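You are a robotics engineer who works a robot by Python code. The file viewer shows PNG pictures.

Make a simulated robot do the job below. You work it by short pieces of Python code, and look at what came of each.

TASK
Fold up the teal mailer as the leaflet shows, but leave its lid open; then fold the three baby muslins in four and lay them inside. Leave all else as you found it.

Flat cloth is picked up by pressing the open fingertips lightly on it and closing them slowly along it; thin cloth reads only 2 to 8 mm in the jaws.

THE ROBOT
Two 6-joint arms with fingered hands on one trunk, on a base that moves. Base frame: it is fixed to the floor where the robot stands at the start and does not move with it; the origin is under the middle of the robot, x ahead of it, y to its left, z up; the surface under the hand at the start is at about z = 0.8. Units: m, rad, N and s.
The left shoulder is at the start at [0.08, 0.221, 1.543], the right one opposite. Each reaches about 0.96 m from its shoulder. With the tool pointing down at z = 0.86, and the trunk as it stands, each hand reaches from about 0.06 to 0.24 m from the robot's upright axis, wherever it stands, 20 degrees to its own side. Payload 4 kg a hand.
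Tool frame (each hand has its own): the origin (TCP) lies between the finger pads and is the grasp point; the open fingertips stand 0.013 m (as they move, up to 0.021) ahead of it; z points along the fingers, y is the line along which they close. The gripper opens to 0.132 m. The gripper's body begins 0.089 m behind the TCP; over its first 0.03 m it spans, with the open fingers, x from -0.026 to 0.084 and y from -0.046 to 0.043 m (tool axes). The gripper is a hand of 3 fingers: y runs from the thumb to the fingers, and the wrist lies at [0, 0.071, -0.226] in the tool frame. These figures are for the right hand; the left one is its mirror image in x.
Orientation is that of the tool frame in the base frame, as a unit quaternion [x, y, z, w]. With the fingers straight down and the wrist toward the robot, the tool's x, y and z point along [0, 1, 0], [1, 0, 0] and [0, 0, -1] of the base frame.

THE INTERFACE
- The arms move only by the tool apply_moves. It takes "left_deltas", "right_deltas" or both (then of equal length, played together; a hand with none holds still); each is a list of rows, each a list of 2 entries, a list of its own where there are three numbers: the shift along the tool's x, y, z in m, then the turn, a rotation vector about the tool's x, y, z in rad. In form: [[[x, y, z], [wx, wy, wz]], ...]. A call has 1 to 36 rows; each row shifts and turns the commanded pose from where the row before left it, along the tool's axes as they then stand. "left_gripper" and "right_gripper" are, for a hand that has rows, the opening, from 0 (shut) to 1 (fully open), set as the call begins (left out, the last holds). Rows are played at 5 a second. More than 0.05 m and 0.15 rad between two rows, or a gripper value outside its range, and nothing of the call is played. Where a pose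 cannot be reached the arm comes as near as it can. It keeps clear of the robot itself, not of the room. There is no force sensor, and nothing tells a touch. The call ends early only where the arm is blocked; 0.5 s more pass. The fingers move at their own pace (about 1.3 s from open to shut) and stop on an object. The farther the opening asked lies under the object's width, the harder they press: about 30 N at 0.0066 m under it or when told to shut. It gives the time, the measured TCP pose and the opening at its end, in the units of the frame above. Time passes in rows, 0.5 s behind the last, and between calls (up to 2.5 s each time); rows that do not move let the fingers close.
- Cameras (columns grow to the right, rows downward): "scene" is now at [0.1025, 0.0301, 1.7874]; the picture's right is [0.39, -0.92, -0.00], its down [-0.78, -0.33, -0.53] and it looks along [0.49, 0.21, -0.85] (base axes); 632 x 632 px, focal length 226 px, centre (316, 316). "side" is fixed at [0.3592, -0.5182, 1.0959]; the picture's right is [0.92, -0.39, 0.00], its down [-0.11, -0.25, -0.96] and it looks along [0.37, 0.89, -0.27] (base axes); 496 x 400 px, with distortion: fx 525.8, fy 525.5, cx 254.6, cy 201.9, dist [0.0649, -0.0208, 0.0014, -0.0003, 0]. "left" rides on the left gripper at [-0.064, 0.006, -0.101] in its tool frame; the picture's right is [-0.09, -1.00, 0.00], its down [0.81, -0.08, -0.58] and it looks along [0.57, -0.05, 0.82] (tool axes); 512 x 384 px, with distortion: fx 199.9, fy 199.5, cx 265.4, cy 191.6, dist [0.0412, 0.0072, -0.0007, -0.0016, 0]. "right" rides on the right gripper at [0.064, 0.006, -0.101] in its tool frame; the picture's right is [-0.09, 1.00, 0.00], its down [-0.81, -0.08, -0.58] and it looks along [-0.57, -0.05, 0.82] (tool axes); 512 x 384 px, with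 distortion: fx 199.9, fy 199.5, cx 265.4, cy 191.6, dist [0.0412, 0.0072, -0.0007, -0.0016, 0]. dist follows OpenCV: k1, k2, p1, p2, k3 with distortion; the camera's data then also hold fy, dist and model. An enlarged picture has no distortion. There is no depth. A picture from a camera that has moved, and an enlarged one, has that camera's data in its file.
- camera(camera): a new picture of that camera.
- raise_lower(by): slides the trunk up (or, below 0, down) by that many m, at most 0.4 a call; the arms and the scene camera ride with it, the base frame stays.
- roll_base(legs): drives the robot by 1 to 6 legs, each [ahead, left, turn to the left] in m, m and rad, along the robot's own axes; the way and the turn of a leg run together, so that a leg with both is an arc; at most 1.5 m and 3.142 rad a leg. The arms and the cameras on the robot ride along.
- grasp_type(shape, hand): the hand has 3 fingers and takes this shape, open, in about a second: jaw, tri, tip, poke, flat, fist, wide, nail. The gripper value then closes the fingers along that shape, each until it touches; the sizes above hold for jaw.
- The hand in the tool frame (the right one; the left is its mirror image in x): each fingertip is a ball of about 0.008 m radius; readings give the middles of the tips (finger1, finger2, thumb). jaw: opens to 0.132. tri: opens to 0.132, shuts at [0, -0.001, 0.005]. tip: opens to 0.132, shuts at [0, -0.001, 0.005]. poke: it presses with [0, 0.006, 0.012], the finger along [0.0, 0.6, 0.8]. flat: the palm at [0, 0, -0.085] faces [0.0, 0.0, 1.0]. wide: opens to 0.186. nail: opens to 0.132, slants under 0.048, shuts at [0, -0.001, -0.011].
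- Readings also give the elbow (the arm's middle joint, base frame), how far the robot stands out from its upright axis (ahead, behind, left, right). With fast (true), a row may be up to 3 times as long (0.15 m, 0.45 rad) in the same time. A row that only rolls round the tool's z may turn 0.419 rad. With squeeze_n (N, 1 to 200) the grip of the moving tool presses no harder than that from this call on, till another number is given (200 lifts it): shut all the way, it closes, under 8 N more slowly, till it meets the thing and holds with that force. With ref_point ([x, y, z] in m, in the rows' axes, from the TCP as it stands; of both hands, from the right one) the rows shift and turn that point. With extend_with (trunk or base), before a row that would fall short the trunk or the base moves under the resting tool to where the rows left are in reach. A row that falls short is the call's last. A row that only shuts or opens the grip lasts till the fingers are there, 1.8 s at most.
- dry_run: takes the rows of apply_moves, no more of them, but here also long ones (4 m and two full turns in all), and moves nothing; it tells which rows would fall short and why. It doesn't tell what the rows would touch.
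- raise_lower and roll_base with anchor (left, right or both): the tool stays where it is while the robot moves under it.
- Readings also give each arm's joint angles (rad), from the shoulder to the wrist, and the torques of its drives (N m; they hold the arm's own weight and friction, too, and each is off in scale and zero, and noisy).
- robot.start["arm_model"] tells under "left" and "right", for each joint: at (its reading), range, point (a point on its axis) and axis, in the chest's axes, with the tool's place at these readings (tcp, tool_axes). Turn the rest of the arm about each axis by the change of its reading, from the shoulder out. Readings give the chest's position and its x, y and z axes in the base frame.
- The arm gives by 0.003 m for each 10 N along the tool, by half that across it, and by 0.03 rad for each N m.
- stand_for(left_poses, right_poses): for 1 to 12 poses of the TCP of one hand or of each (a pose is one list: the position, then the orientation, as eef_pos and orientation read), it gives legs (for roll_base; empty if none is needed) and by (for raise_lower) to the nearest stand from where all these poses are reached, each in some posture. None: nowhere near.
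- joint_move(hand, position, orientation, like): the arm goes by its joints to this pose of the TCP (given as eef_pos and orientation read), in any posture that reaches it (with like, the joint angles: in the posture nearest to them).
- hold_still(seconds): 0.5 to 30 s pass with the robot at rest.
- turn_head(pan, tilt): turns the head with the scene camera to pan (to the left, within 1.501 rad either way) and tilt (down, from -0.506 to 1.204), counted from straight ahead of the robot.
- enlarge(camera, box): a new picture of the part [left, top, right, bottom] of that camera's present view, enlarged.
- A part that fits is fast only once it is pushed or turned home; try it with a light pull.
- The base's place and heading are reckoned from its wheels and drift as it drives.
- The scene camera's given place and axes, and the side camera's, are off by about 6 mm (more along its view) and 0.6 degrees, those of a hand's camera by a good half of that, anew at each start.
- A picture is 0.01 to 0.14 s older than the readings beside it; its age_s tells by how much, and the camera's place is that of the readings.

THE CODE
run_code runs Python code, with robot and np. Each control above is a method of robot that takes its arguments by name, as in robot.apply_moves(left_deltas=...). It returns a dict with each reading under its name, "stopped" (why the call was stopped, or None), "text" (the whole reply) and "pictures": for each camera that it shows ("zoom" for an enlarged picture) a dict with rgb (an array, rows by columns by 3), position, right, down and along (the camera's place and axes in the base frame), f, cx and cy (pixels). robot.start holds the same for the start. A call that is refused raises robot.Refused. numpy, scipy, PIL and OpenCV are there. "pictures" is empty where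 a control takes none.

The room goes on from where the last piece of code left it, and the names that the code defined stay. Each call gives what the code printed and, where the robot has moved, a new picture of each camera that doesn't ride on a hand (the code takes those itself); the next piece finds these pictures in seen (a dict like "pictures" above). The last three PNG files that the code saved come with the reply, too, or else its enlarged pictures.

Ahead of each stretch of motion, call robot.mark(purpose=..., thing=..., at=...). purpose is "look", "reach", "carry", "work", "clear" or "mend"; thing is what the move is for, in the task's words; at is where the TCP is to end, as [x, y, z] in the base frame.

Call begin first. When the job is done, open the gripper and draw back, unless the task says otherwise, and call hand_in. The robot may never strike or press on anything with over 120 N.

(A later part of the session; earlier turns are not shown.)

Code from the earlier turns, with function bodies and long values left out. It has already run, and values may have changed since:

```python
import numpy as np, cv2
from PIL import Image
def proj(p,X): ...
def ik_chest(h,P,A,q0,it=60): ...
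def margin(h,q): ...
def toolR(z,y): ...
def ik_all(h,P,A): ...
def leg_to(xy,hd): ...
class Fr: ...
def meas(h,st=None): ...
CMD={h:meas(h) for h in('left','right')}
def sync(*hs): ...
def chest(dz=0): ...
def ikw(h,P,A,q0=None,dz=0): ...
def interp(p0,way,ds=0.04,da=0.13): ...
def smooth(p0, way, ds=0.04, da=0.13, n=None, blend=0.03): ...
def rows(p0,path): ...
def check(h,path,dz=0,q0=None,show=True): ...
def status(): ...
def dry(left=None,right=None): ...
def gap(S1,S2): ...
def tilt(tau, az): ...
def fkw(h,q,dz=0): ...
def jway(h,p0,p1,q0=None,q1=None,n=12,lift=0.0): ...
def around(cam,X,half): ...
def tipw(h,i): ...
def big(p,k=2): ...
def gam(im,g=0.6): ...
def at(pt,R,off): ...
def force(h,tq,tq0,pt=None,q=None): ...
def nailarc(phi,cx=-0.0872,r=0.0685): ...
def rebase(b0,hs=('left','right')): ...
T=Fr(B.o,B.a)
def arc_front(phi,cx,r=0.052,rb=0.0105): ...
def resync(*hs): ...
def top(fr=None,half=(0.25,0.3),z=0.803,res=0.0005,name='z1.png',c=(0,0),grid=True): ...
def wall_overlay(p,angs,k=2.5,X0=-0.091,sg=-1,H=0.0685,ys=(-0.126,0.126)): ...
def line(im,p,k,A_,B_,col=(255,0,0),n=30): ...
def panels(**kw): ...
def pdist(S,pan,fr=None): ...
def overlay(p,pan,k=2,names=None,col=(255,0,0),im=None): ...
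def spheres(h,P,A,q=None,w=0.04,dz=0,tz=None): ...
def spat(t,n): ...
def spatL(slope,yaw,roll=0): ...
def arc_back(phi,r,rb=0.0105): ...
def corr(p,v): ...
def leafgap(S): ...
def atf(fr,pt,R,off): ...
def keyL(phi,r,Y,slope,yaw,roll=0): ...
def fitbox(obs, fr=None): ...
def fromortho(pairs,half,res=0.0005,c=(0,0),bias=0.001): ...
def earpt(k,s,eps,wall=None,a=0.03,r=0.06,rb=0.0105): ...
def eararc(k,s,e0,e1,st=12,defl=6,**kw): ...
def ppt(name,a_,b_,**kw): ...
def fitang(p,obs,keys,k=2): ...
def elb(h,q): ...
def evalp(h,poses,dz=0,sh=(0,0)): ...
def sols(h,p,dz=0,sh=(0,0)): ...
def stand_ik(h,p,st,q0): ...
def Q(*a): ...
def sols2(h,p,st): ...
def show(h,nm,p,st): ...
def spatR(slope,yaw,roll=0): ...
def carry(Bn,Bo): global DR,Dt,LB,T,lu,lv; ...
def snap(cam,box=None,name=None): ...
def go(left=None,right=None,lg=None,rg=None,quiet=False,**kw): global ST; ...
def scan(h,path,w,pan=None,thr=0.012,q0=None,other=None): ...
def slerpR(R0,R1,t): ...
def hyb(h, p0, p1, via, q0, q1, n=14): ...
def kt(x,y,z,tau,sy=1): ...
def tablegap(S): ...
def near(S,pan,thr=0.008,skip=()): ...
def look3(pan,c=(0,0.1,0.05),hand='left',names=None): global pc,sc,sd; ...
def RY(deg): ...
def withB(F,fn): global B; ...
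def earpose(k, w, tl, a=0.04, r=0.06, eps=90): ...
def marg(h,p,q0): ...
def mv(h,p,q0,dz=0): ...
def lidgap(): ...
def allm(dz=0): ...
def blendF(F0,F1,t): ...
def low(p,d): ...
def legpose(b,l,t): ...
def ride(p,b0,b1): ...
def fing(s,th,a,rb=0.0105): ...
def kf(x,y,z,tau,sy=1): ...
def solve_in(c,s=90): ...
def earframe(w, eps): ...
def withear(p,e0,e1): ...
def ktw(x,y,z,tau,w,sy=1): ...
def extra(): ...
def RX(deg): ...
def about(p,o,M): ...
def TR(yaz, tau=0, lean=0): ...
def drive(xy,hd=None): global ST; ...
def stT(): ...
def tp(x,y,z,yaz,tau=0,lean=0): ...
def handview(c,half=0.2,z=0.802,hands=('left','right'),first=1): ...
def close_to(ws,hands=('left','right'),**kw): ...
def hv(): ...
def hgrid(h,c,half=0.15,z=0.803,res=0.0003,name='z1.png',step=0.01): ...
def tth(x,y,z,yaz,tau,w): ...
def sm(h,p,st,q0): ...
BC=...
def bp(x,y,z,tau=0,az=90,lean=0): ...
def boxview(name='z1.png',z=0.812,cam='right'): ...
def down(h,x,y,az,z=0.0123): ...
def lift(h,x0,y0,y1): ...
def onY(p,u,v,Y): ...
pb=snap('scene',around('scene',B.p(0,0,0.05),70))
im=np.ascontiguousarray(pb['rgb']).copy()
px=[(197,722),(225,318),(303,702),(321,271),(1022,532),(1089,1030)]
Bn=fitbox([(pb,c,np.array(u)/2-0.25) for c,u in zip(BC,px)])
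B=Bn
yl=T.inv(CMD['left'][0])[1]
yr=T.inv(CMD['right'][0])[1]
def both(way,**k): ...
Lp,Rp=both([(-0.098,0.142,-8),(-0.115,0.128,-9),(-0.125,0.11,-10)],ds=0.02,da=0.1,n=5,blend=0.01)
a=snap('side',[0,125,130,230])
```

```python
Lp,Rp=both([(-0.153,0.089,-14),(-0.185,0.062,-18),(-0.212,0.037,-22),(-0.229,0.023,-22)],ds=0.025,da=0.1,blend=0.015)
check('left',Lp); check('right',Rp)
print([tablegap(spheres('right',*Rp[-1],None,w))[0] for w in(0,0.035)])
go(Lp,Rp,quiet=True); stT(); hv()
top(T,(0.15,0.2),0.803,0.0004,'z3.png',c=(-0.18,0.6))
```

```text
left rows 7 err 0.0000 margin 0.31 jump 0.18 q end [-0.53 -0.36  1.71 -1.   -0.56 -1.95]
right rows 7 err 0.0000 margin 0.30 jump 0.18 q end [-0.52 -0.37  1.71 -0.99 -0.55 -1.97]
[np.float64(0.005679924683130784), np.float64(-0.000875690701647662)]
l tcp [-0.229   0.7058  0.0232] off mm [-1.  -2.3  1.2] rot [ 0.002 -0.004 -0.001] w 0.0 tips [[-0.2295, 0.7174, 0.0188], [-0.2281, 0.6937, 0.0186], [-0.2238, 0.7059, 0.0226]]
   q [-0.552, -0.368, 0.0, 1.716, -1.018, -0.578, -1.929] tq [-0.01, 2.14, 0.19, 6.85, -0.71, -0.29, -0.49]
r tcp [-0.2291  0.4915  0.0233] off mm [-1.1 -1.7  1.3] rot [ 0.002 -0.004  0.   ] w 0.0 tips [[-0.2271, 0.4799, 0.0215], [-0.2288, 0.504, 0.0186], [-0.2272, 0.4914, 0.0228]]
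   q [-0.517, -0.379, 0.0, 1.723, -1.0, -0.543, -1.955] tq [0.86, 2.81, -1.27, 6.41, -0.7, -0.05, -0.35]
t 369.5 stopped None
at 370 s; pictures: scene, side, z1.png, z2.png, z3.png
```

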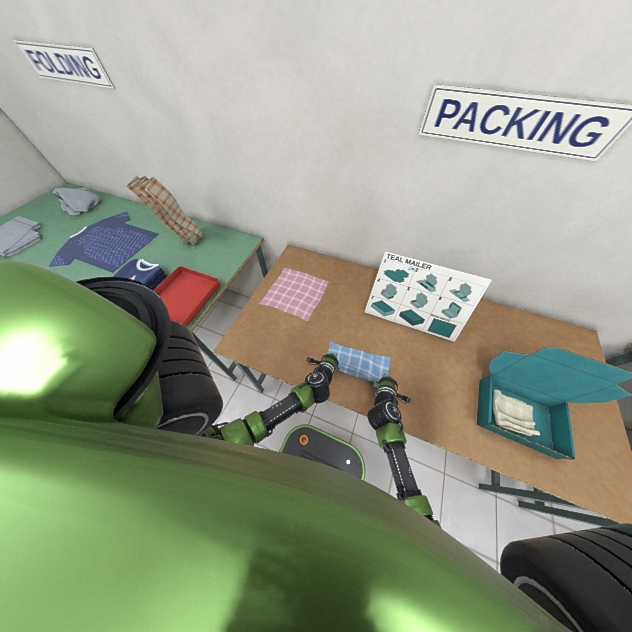

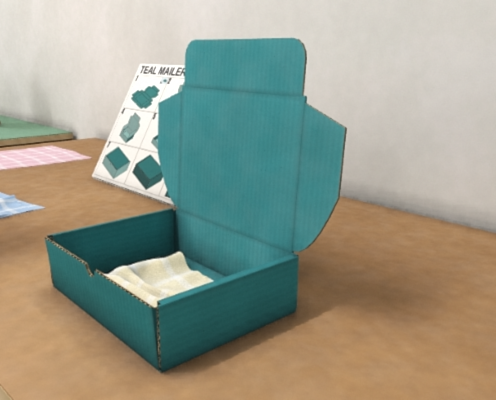

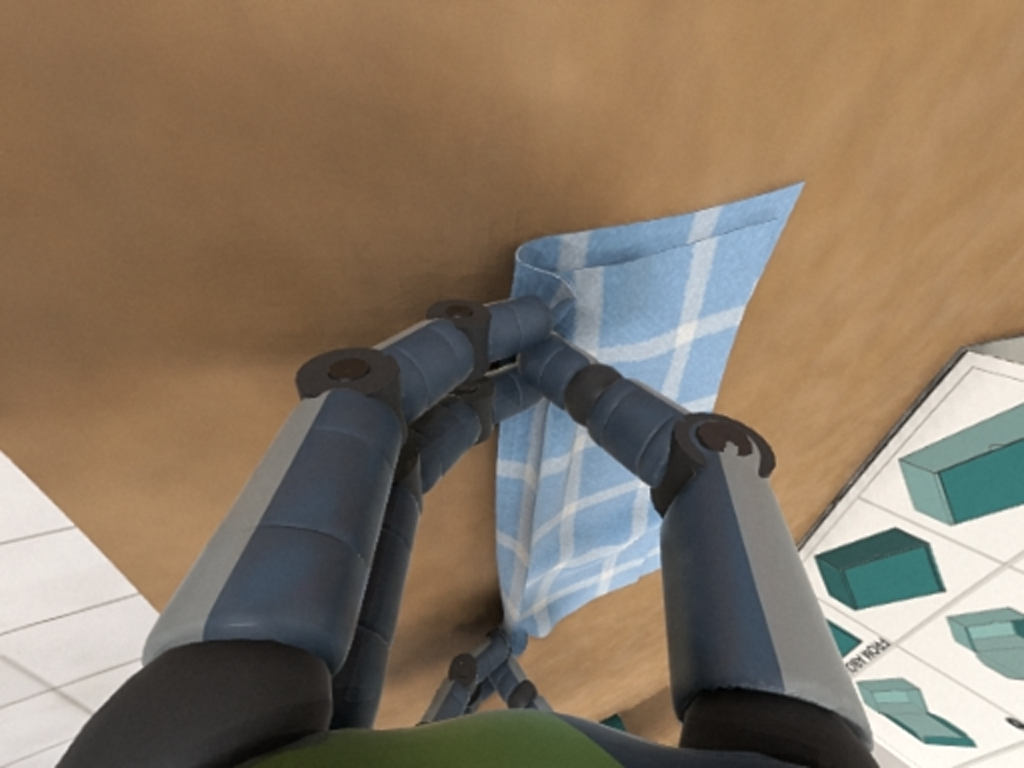

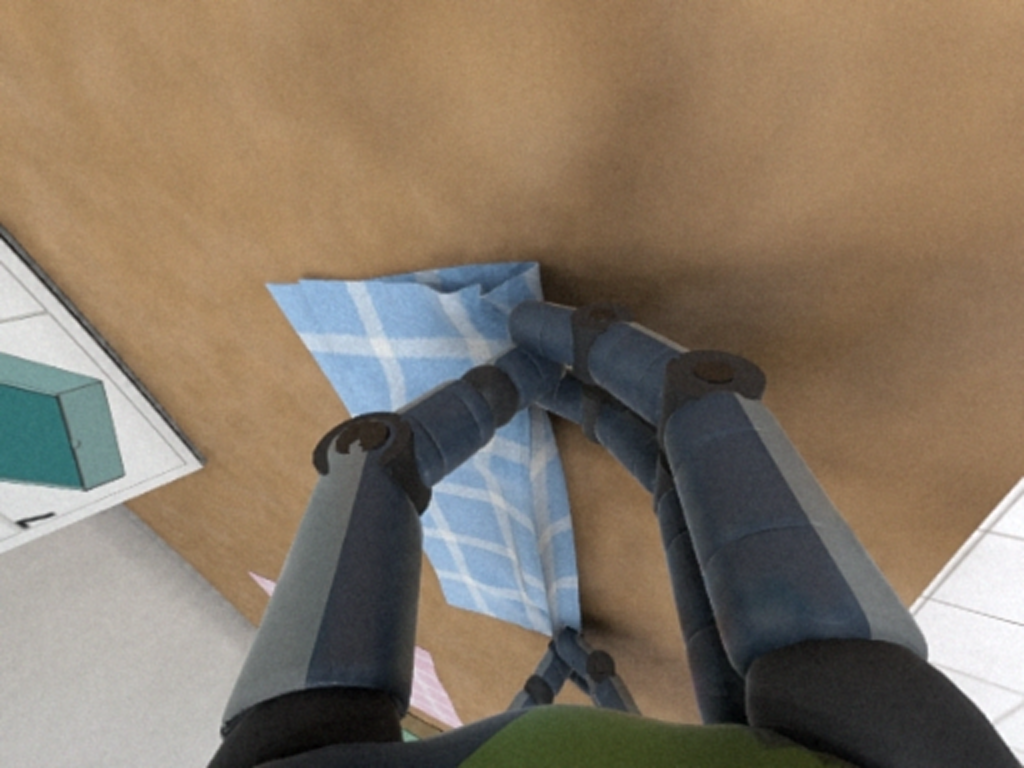

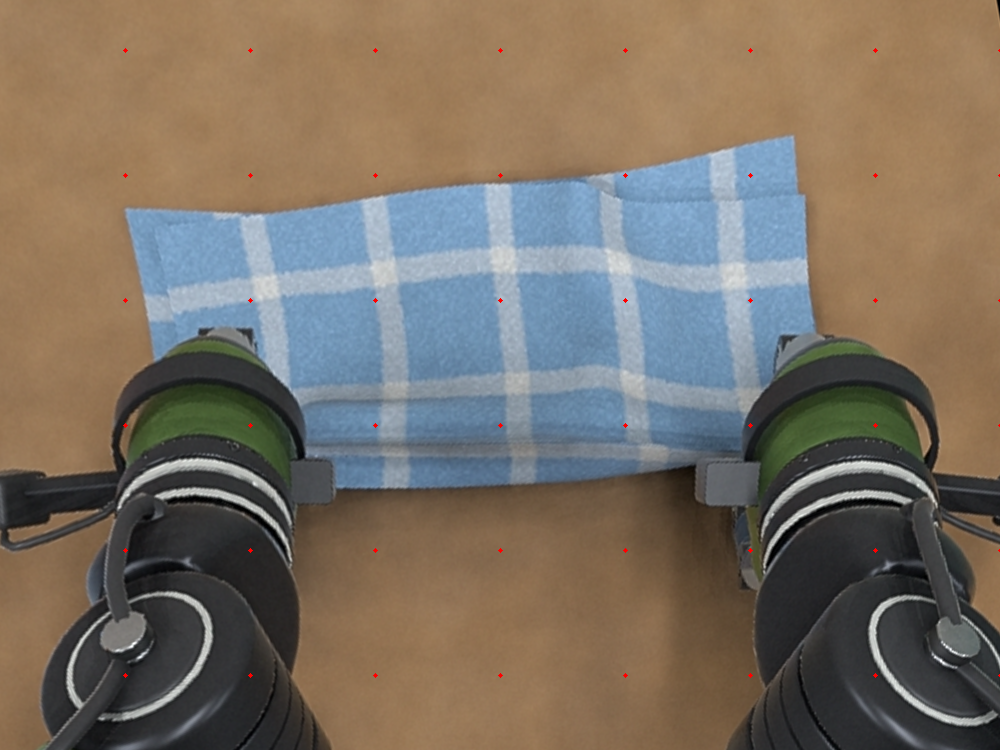

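```python
robot.mark(purpose='clear',thing='blue baby muslin',at=[float(v) for v in T.p(-0.245,yr,0.07)])
def rel(y): return [tp(x,y,z,180,t,0) for x,z,t in[(-0.230,0.025,-22),(-0.231,0.027,-22),(-0.234,0.028,-22),(-0.239,0.029,-22),(-0.248,0.034,-20),(-0.25,0.05,-16),(-0.245,0.07,-10)]]
go(rel(yl),rel(yr),lg=0.035/0.132,rg=0.045/0.132,quiet=True); stT(); hv()
top(T,(0.15,0.2),0.803,0.0004,'z3.png',c=(-0.18,0.6))
```

```text
l tcp [-0.245   0.7062  0.0698] off mm [-1.  -1.8  0.8] rot [-0.001 -0.004  0.003] w 0.036 tips [[-0.2696, 0.7179, 0.0607], [-0.2689, 0.6941, 0.0607], [-0.2174, 0.7061, 0.0706]]
   q [-0.499, -0.356, 0.0, 1.929, -0.525, -0.833, -2.431] tq [-0.34, 3.55, 0.25, 7.53, -0.36, 0.45, -0.23]
r tcp [-0.2451  0.4912  0.07  ] off mm [-1.1 -2.   1. ] rot [ 0.005 -0.002  0.007] w 0.045 tips [[-0.2739, 0.479, 0.0598], [-0.2743, 0.5034, 0.0606], [-0.2124, 0.4918, 0.0726]]
   q [-0.459, -0.368, 0.0, 1.937, -0.48, -0.806, -2.491] tq [-0.34, 3.97, -1.25, 7.45, -0.29, 0.46, -0.11]
t 371.5 stopped None
at 372 s; pictures: scene, side, z1.png, z2.png, z3.png
```

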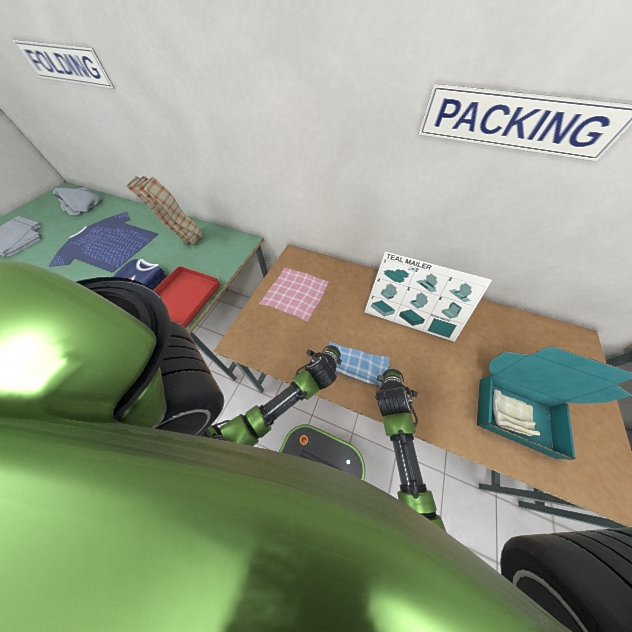

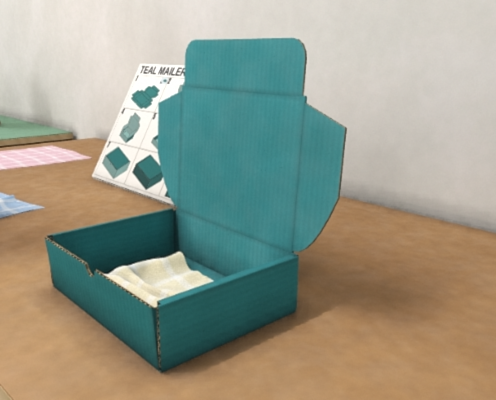

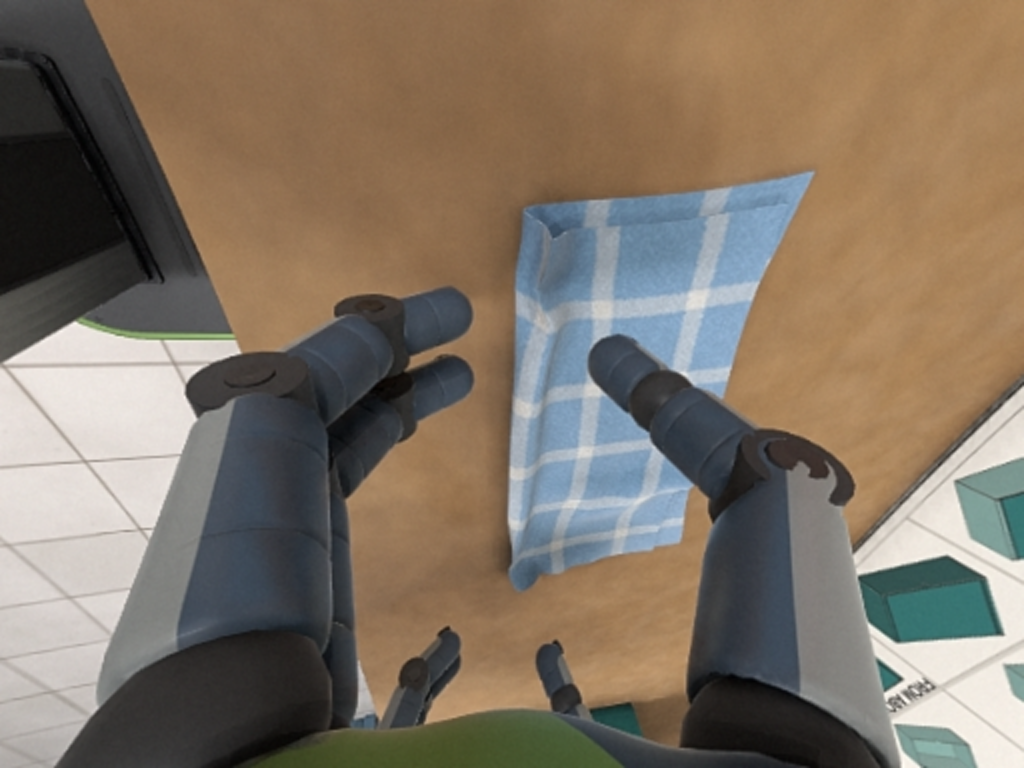

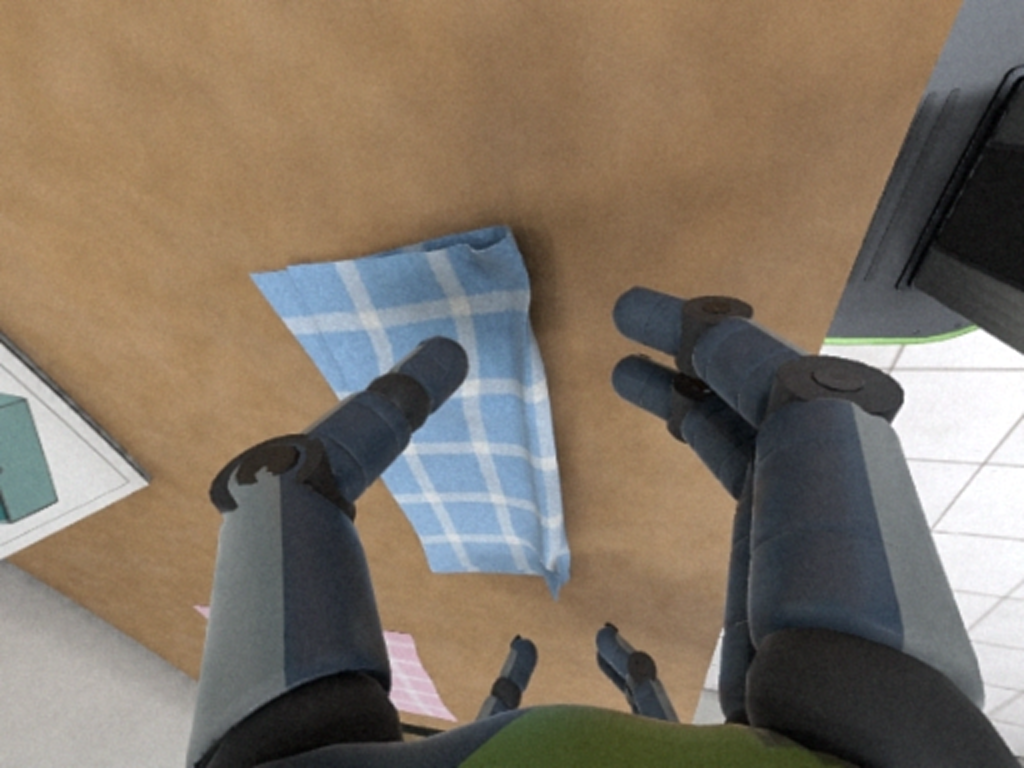

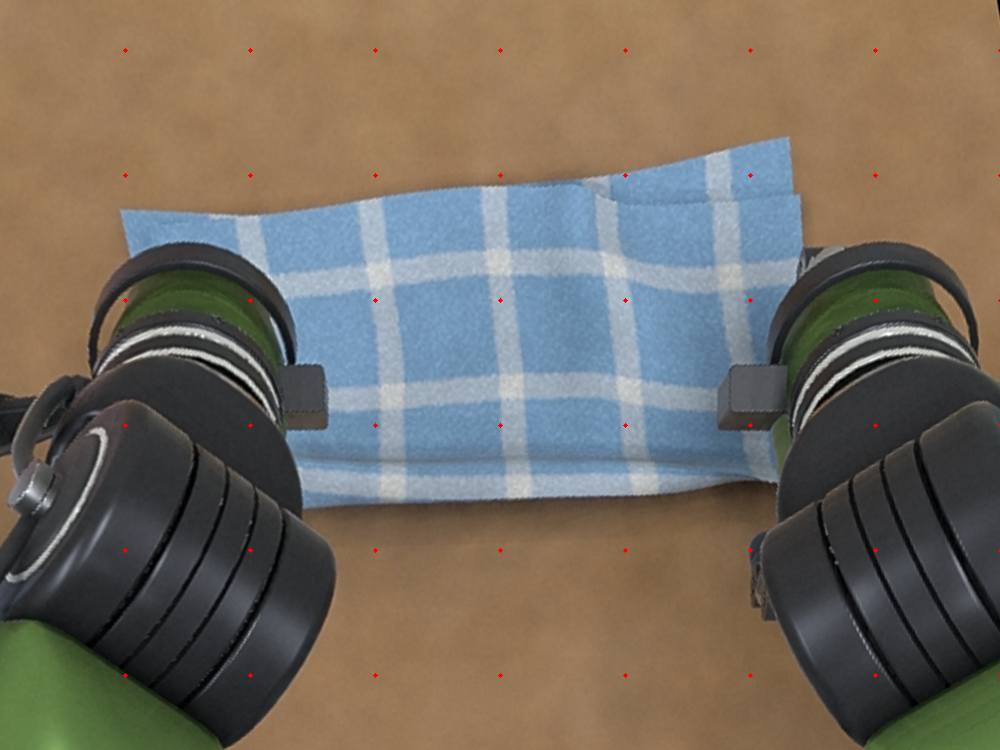

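```python
Lw=[tp(-0.225,0.78,0.1,192,-3,0),tp(-0.19,0.85,0.12,205,0,0)]
Rw=[tp(-0.215,0.535,0.07,140,-3,0),tp(-0.167,0.611,0.052,94,1.6,0)]
Rp=smooth(CMD['right'],Rw,0.04,0.13); Lp=smooth(CMD['left'],Lw,0.04,0.13,n=len(Rp)-4); Lp=Lp+[Lp[-1]]*(len(Rp)-len(Lp))
ql=check('left',Lp); SL=[spheres('left',P,A,q,0.035) for (P,A),q in zip(Lp,ql)]
qr=scan('right',Rp,0.045,other=SL)
print([round(gap(spheres('right',P,A,q,0.045),S),3) for (P,A),q,S in zip(Rp,qr,SL)])
print([round(margin('right',q),2) for q in qr])
print(marg('right',tp(-0.167,0.611,0.0122,94,2.2,0),qr[-1]))
dry(Lp,Rp)
```

```text
left rows 13 err 0.0000 margin 0.34 jump 0.07 q end [-0.01 -0.15  1.95 -0.31 -1.16 -2.67]
right rows 13 err 0.0000 margin 0.16 jump 0.15 q end [-0.63  0.34  1.15 -0.58 -1.84 -1.07]
[np.float64(0.092), np.float64(0.087), np.float64(0.083), np.float64(0.081), np.float64(0.081), np.float64(0.081), np.float64(0.081), np.float64(0.082), np.float64(0.077), np.float64(0.068), np.float64(0.062), np.float64(0.059), np.float64(0.059)]
[np.float64(0.61), np.float64(0.69), np.float64(0.73), np.float64(0.77), np.float64(0.68), np.float64(0.58), np.float64(0.49), np.float64(0.42), np.float64(0.35), np.float64(0.28), np.float64(0.23), np.float64(0.18), np.float64(0.16)]
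0.28/0.25
every row is in reach
left fingertips at the last pose, as now bent (base frame): [[0.126, 0.851, 0.915], [0.143, 0.835, 0.915], [0.171, 0.881, 0.917]]
right fingertips at the last pose, as now bent (base frame): [[0.234, 0.668, 0.847], [0.256, 0.678, 0.847], [0.271, 0.617, 0.846]]
at 372 s; pictures: scene, side
```

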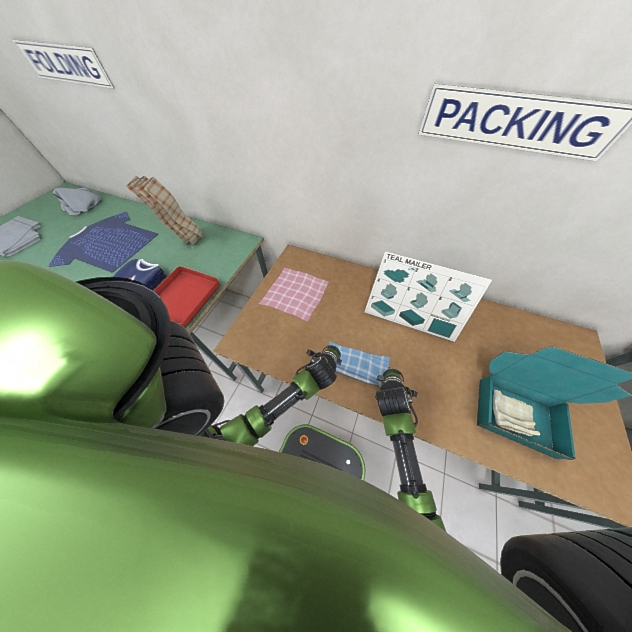

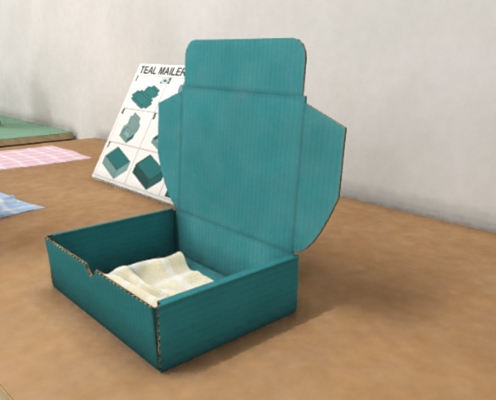

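```python
robot.mark(purpose='reach',thing='blue baby muslin (second fold)',at=[float(v) for v in T.p(-0.167,0.611,0.0122)])
go(Lp,Rp,quiet=True); stT()
pR=hgrid('right',(-0.165,0.61),0.16,0.804,0.00035,'z1.png')
pL=hgrid('left',(-0.165,0.65),0.16,0.804,0.00035,'z2.png')
top(T,(0.15,0.2),0.803,0.0004,'z3.png',c=(-0.18,0.6))
```

```text
l tcp [-0.1901  0.8489  0.1207] off mm [-1.1 -1.1  1.7] rot [-0.001  0.001 -0.001] w 0.036 tips [[-0.2184, 0.8487, 0.1161], [-0.2078, 0.8274, 0.1161], [-0.1652, 0.8602, 0.1165]]
   q [-0.016, -0.168, 0.0, 1.969, -0.311, -1.173, -2.662] tq [-0.83, 6.97, -0.25, 7.22, -0.23, 0.45, -0.22]
r tcp [-0.1673  0.609   0.0519] off mm [-1.3 -2.   0.9] rot [ 0.    -0.002 -0.   ] w 0.045 tips [[-0.1814, 0.6384, 0.0478], [-0.1571, 0.6403, 0.0486], [-0.1646, 0.5766, 0.0478]]
   q [-0.63, 0.319, 0.0, 1.192, -0.583, -1.855, -1.08] tq [-0.88, 16.23, -1.63, 6.53, -0.45, -0.32, -0.14]
t 374.7 stopped None
at 375 s; pictures: scene, side, z1.png, z2.png, z3.png
```

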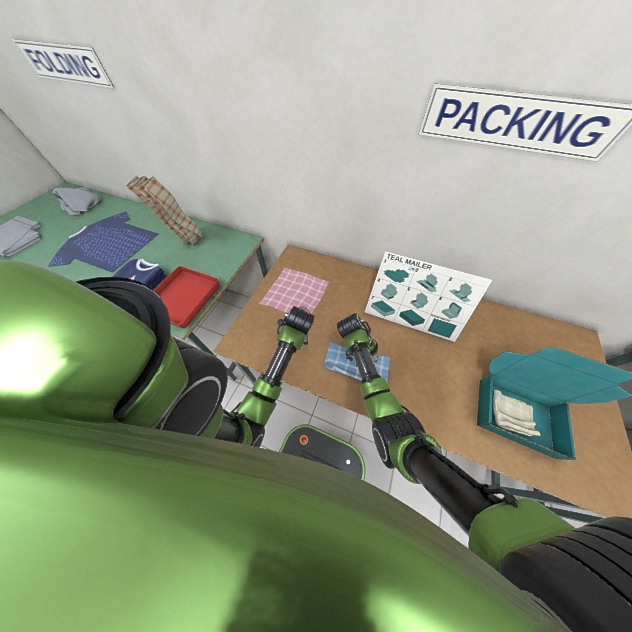

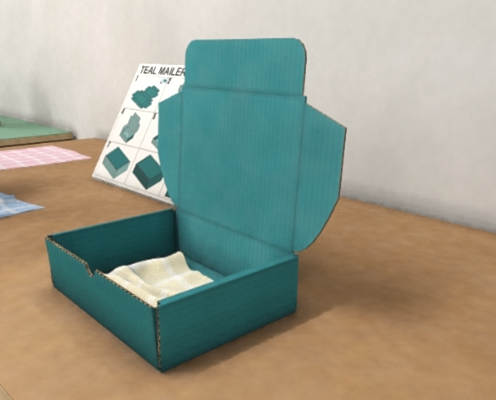

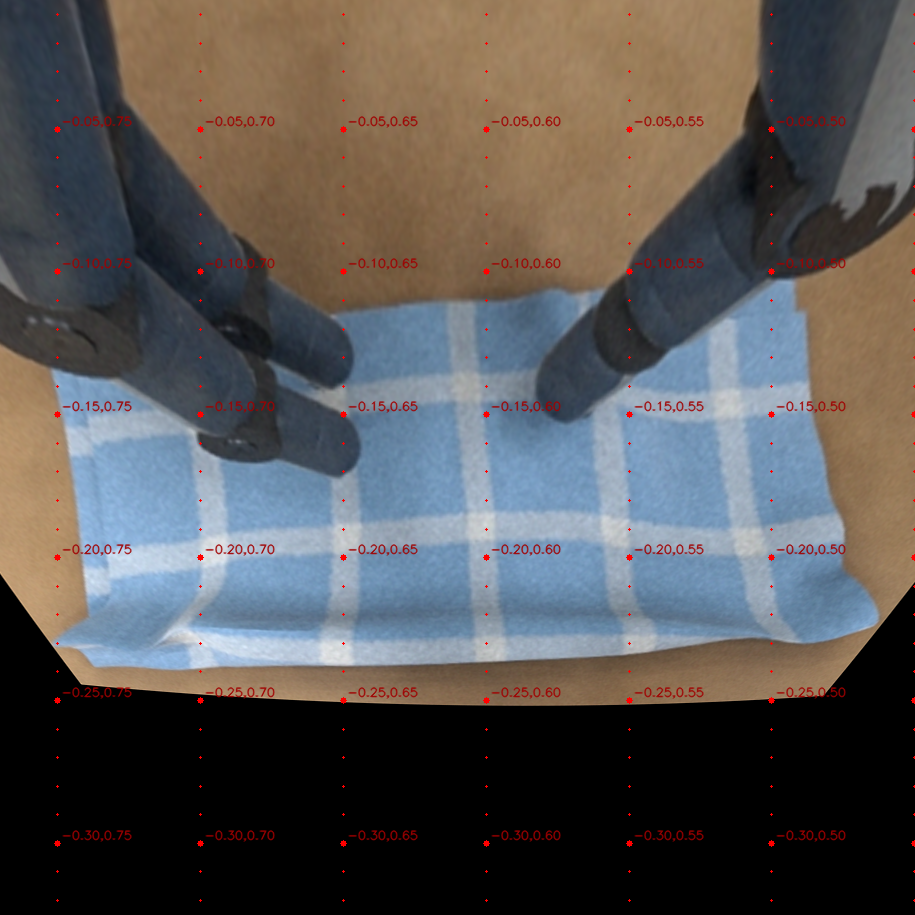

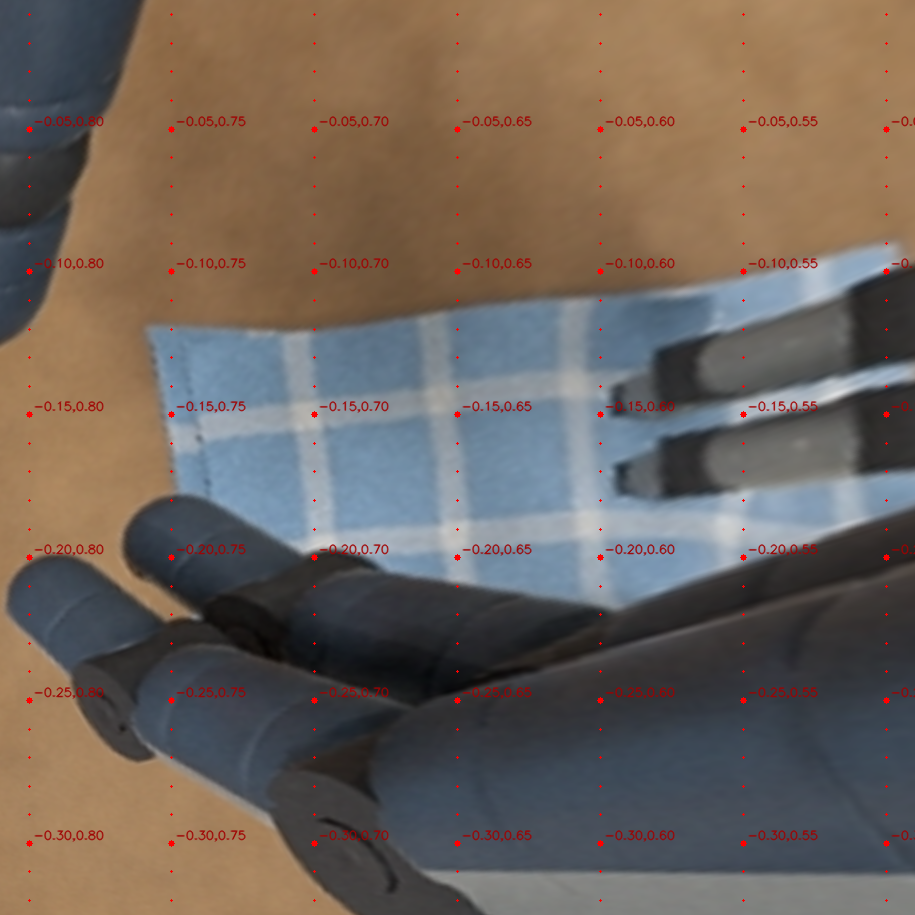

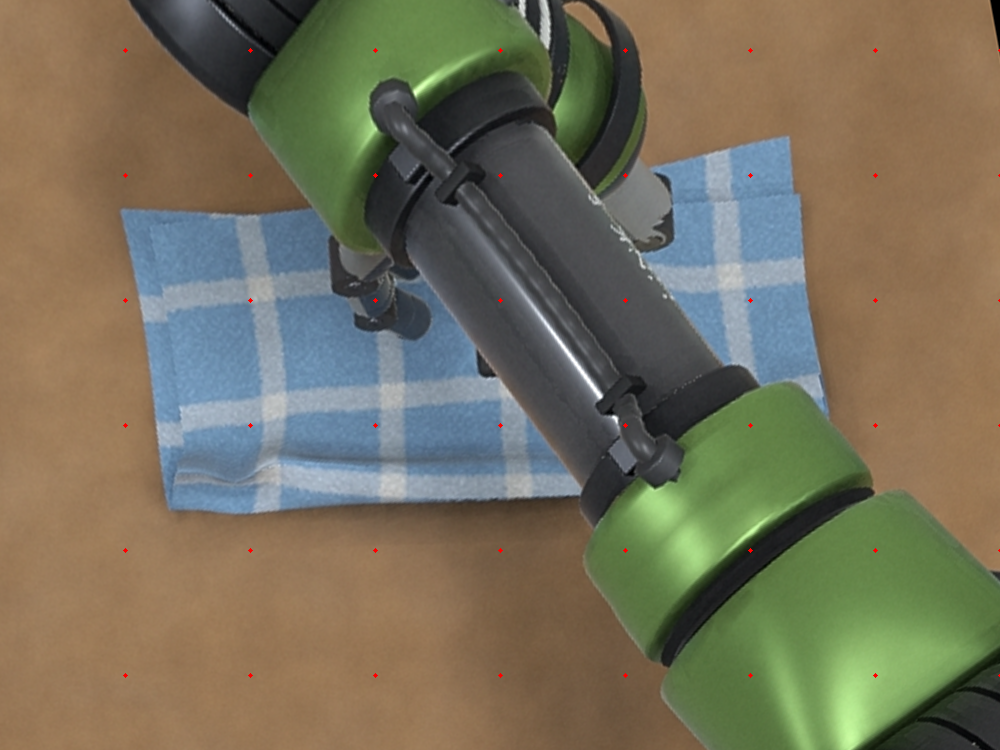

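```python
X2,Y2,A2=-0.176,0.6148,94.5
Rp=[tp(-0.171,0.613,0.043,A2,1.9,0),tp(X2,Y2,0.03,A2,2.2,0),tp(X2,Y2,0.021,A2,2.2,0),tp(X2,Y2,0.016,A2,2.2,0),tp(X2,Y2,0.0125,A2,2.2,0)]
go(right=Rp,quiet=True); stT()
go(right=[CMD['right']]*6,rg=0,squeeze_n=30,quiet=True); stT()
Image.fromarray(big(snap('right'),2)).save('z1.png')
pL=hgrid('left',(-0.165,0.65),0.16,0.804,0.00035,'z2.png')
top(T,(0.15,0.2),0.803,0.0004,'z3.png',c=(-0.18,0.6))
```

```text
l tcp [-0.1905  0.8488  0.1208] off mm [-1.5 -1.2  1.8] rot [-0.001  0.001 -0.001] w 0.036 tips [[-0.2189, 0.8486, 0.1162], [-0.2082, 0.8273, 0.1162], [-0.1657, 0.8601, 0.1166]]
   q [-0.016, -0.166, 0.0, 1.967, -0.311, -1.171, -2.662] tq [-0.69, 7.63, 0.34, 7.35, -0.21, 0.46, -0.18]
r tcp [-0.1761  0.6136  0.0159] off mm [-1.1 -1.2  4.4] rot [-0.006 -0.002 -0.001] w 0.0456 tips [[-0.1905, 0.6429, 0.012], [-0.1662, 0.645, 0.0127], [-0.1732, 0.5813, 0.0116]]
   q [-0.646, 0.332, 0.0, 1.066, -0.56, -1.761, -1.009] tq [-0.18, 12.52, -1.51, 4.41, 0.46, 0.76, 0.11]
t 376.2 stopped None
l tcp [-0.1898  0.849   0.1208] off mm [-0.8 -1.   1.8] rot [-0.001  0.001 -0.001] w 0.036 tips [[-0.2182, 0.8488, 0.1162], [-0.2075, 0.8276, 0.1162], [-0.165, 0.8603, 0.1166]]
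   q [-0.016, -0.166, 0.0, 1.969, -0.311, -1.173, -2.662] tq [-0.92, 6.39, 0.37, 7.64, -0.24, 0.37, -0.19]
r tcp [-0.1756  0.6147  0.0142] off mm [-0.6 -0.1  2.7] rot [ 0.004 -0.001 -0.001] w 0.0 tips [[-0.1872, 0.6143, 0.0104], [-0.164, 0.6153, 0.0113], [-0.1744, 0.6064, 0.0114]]
   q [-0.644, 0.328, 0.0, 1.07, -0.552, -1.752, -1.009] tq [-0.32, 12.98, -1.34, 4.51, -0.32, -0.08, -0.05]
t 378.9 stopped None
at 379 s; pictures: scene, side, z1.png, z2.png, z3.png
```

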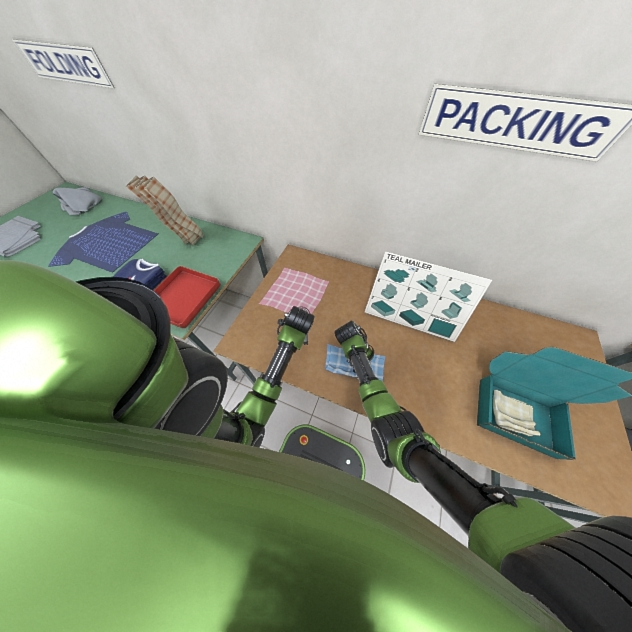

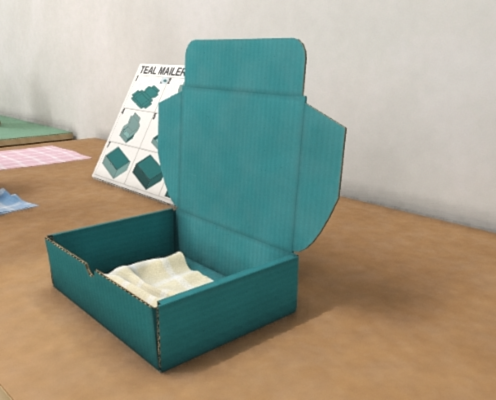

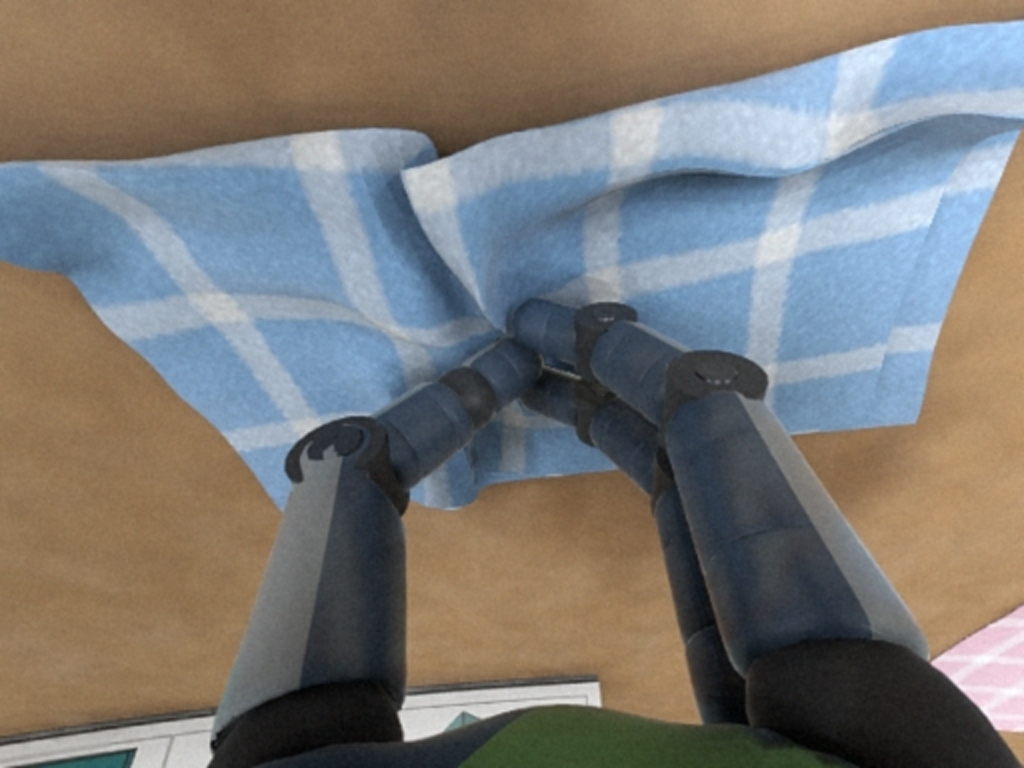

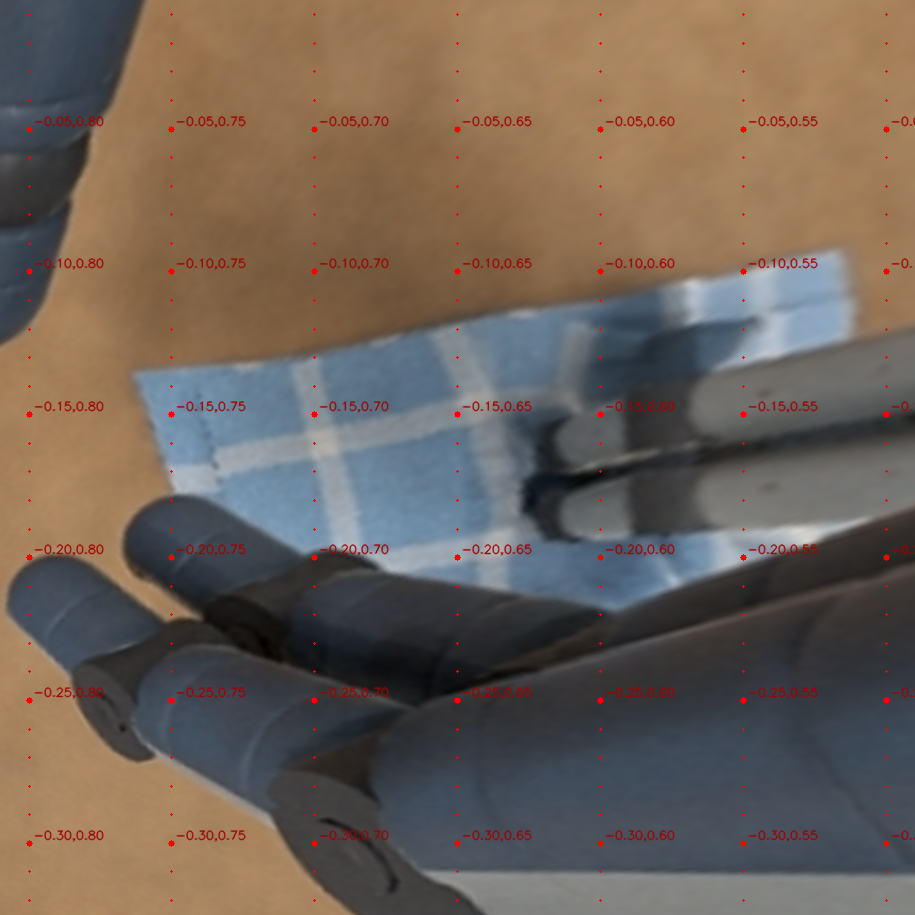

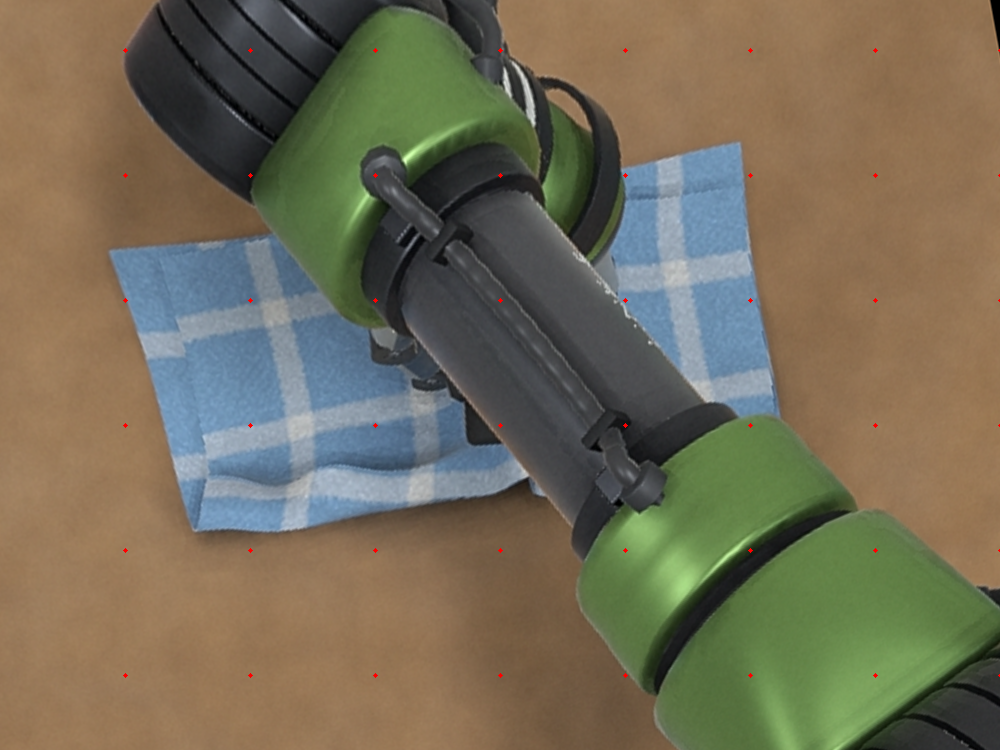

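```python
robot.mark(purpose='work',thing='blue baby muslin (second fold)',at=[float(v) for v in T.p(-0.172,0.60,0.16)])
Rp=smooth(CMD['right'],[tp(X2,0.614,0.03,95,3.5,0),tp(X2,0.612,0.06,97,7,0)],0.02,0.1,n=4,blend=0.01)
qr=check('right',Rp)
go(right=Rp,quiet=True); stT()
Image.fromarray(big(snap('right'),2)).save('z1.png')
a=snap('side',[0,140,110,228]); Image.fromarray(big(a,2)).save('z2.png')
a=snap('left',around('left',T.p(-0.175,0.61,0.03),110)); Image.fromarray(big(a,2)).save('z3.png')
```

```text
right rows 4 err 0.0000 margin 0.19 jump 0.09 q end [-0.61  0.27  1.29 -0.52 -1.82 -1.15]
l tcp [-0.1899  0.8488  0.1207] off mm [-0.9 -1.2  1.7] rot [-0.001  0.001 -0.001] w 0.036 tips [[-0.2182, 0.8487, 0.1161], [-0.2076, 0.8274, 0.1161], [-0.165, 0.8602, 0.1165]]
   q [-0.016, -0.168, 0.0, 1.969, -0.311, -1.173, -2.662] tq [-0.69, 7.24, -0.03, 7.56, -0.34, 0.49, -0.15]
r tcp [-0.1763  0.6105  0.0595] off mm [-1.3 -1.5  0.5] rot [ 0.001 -0.001 -0.001] w 0.0 tips [[-0.1884, 0.6093, 0.0562], [-0.1648, 0.6118, 0.0566], [-0.1757, 0.6034, 0.0573]]
   q [-0.607, 0.253, 0.0, 1.325, -0.522, -1.829, -1.157] tq [-0.8, 14.53, -1.47, 6.81, -0.47, -0.26, -0.07]
t 380.4 stopped None
at 380 s; pictures: scene, side, z1.png, z2.png, z3.png
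```

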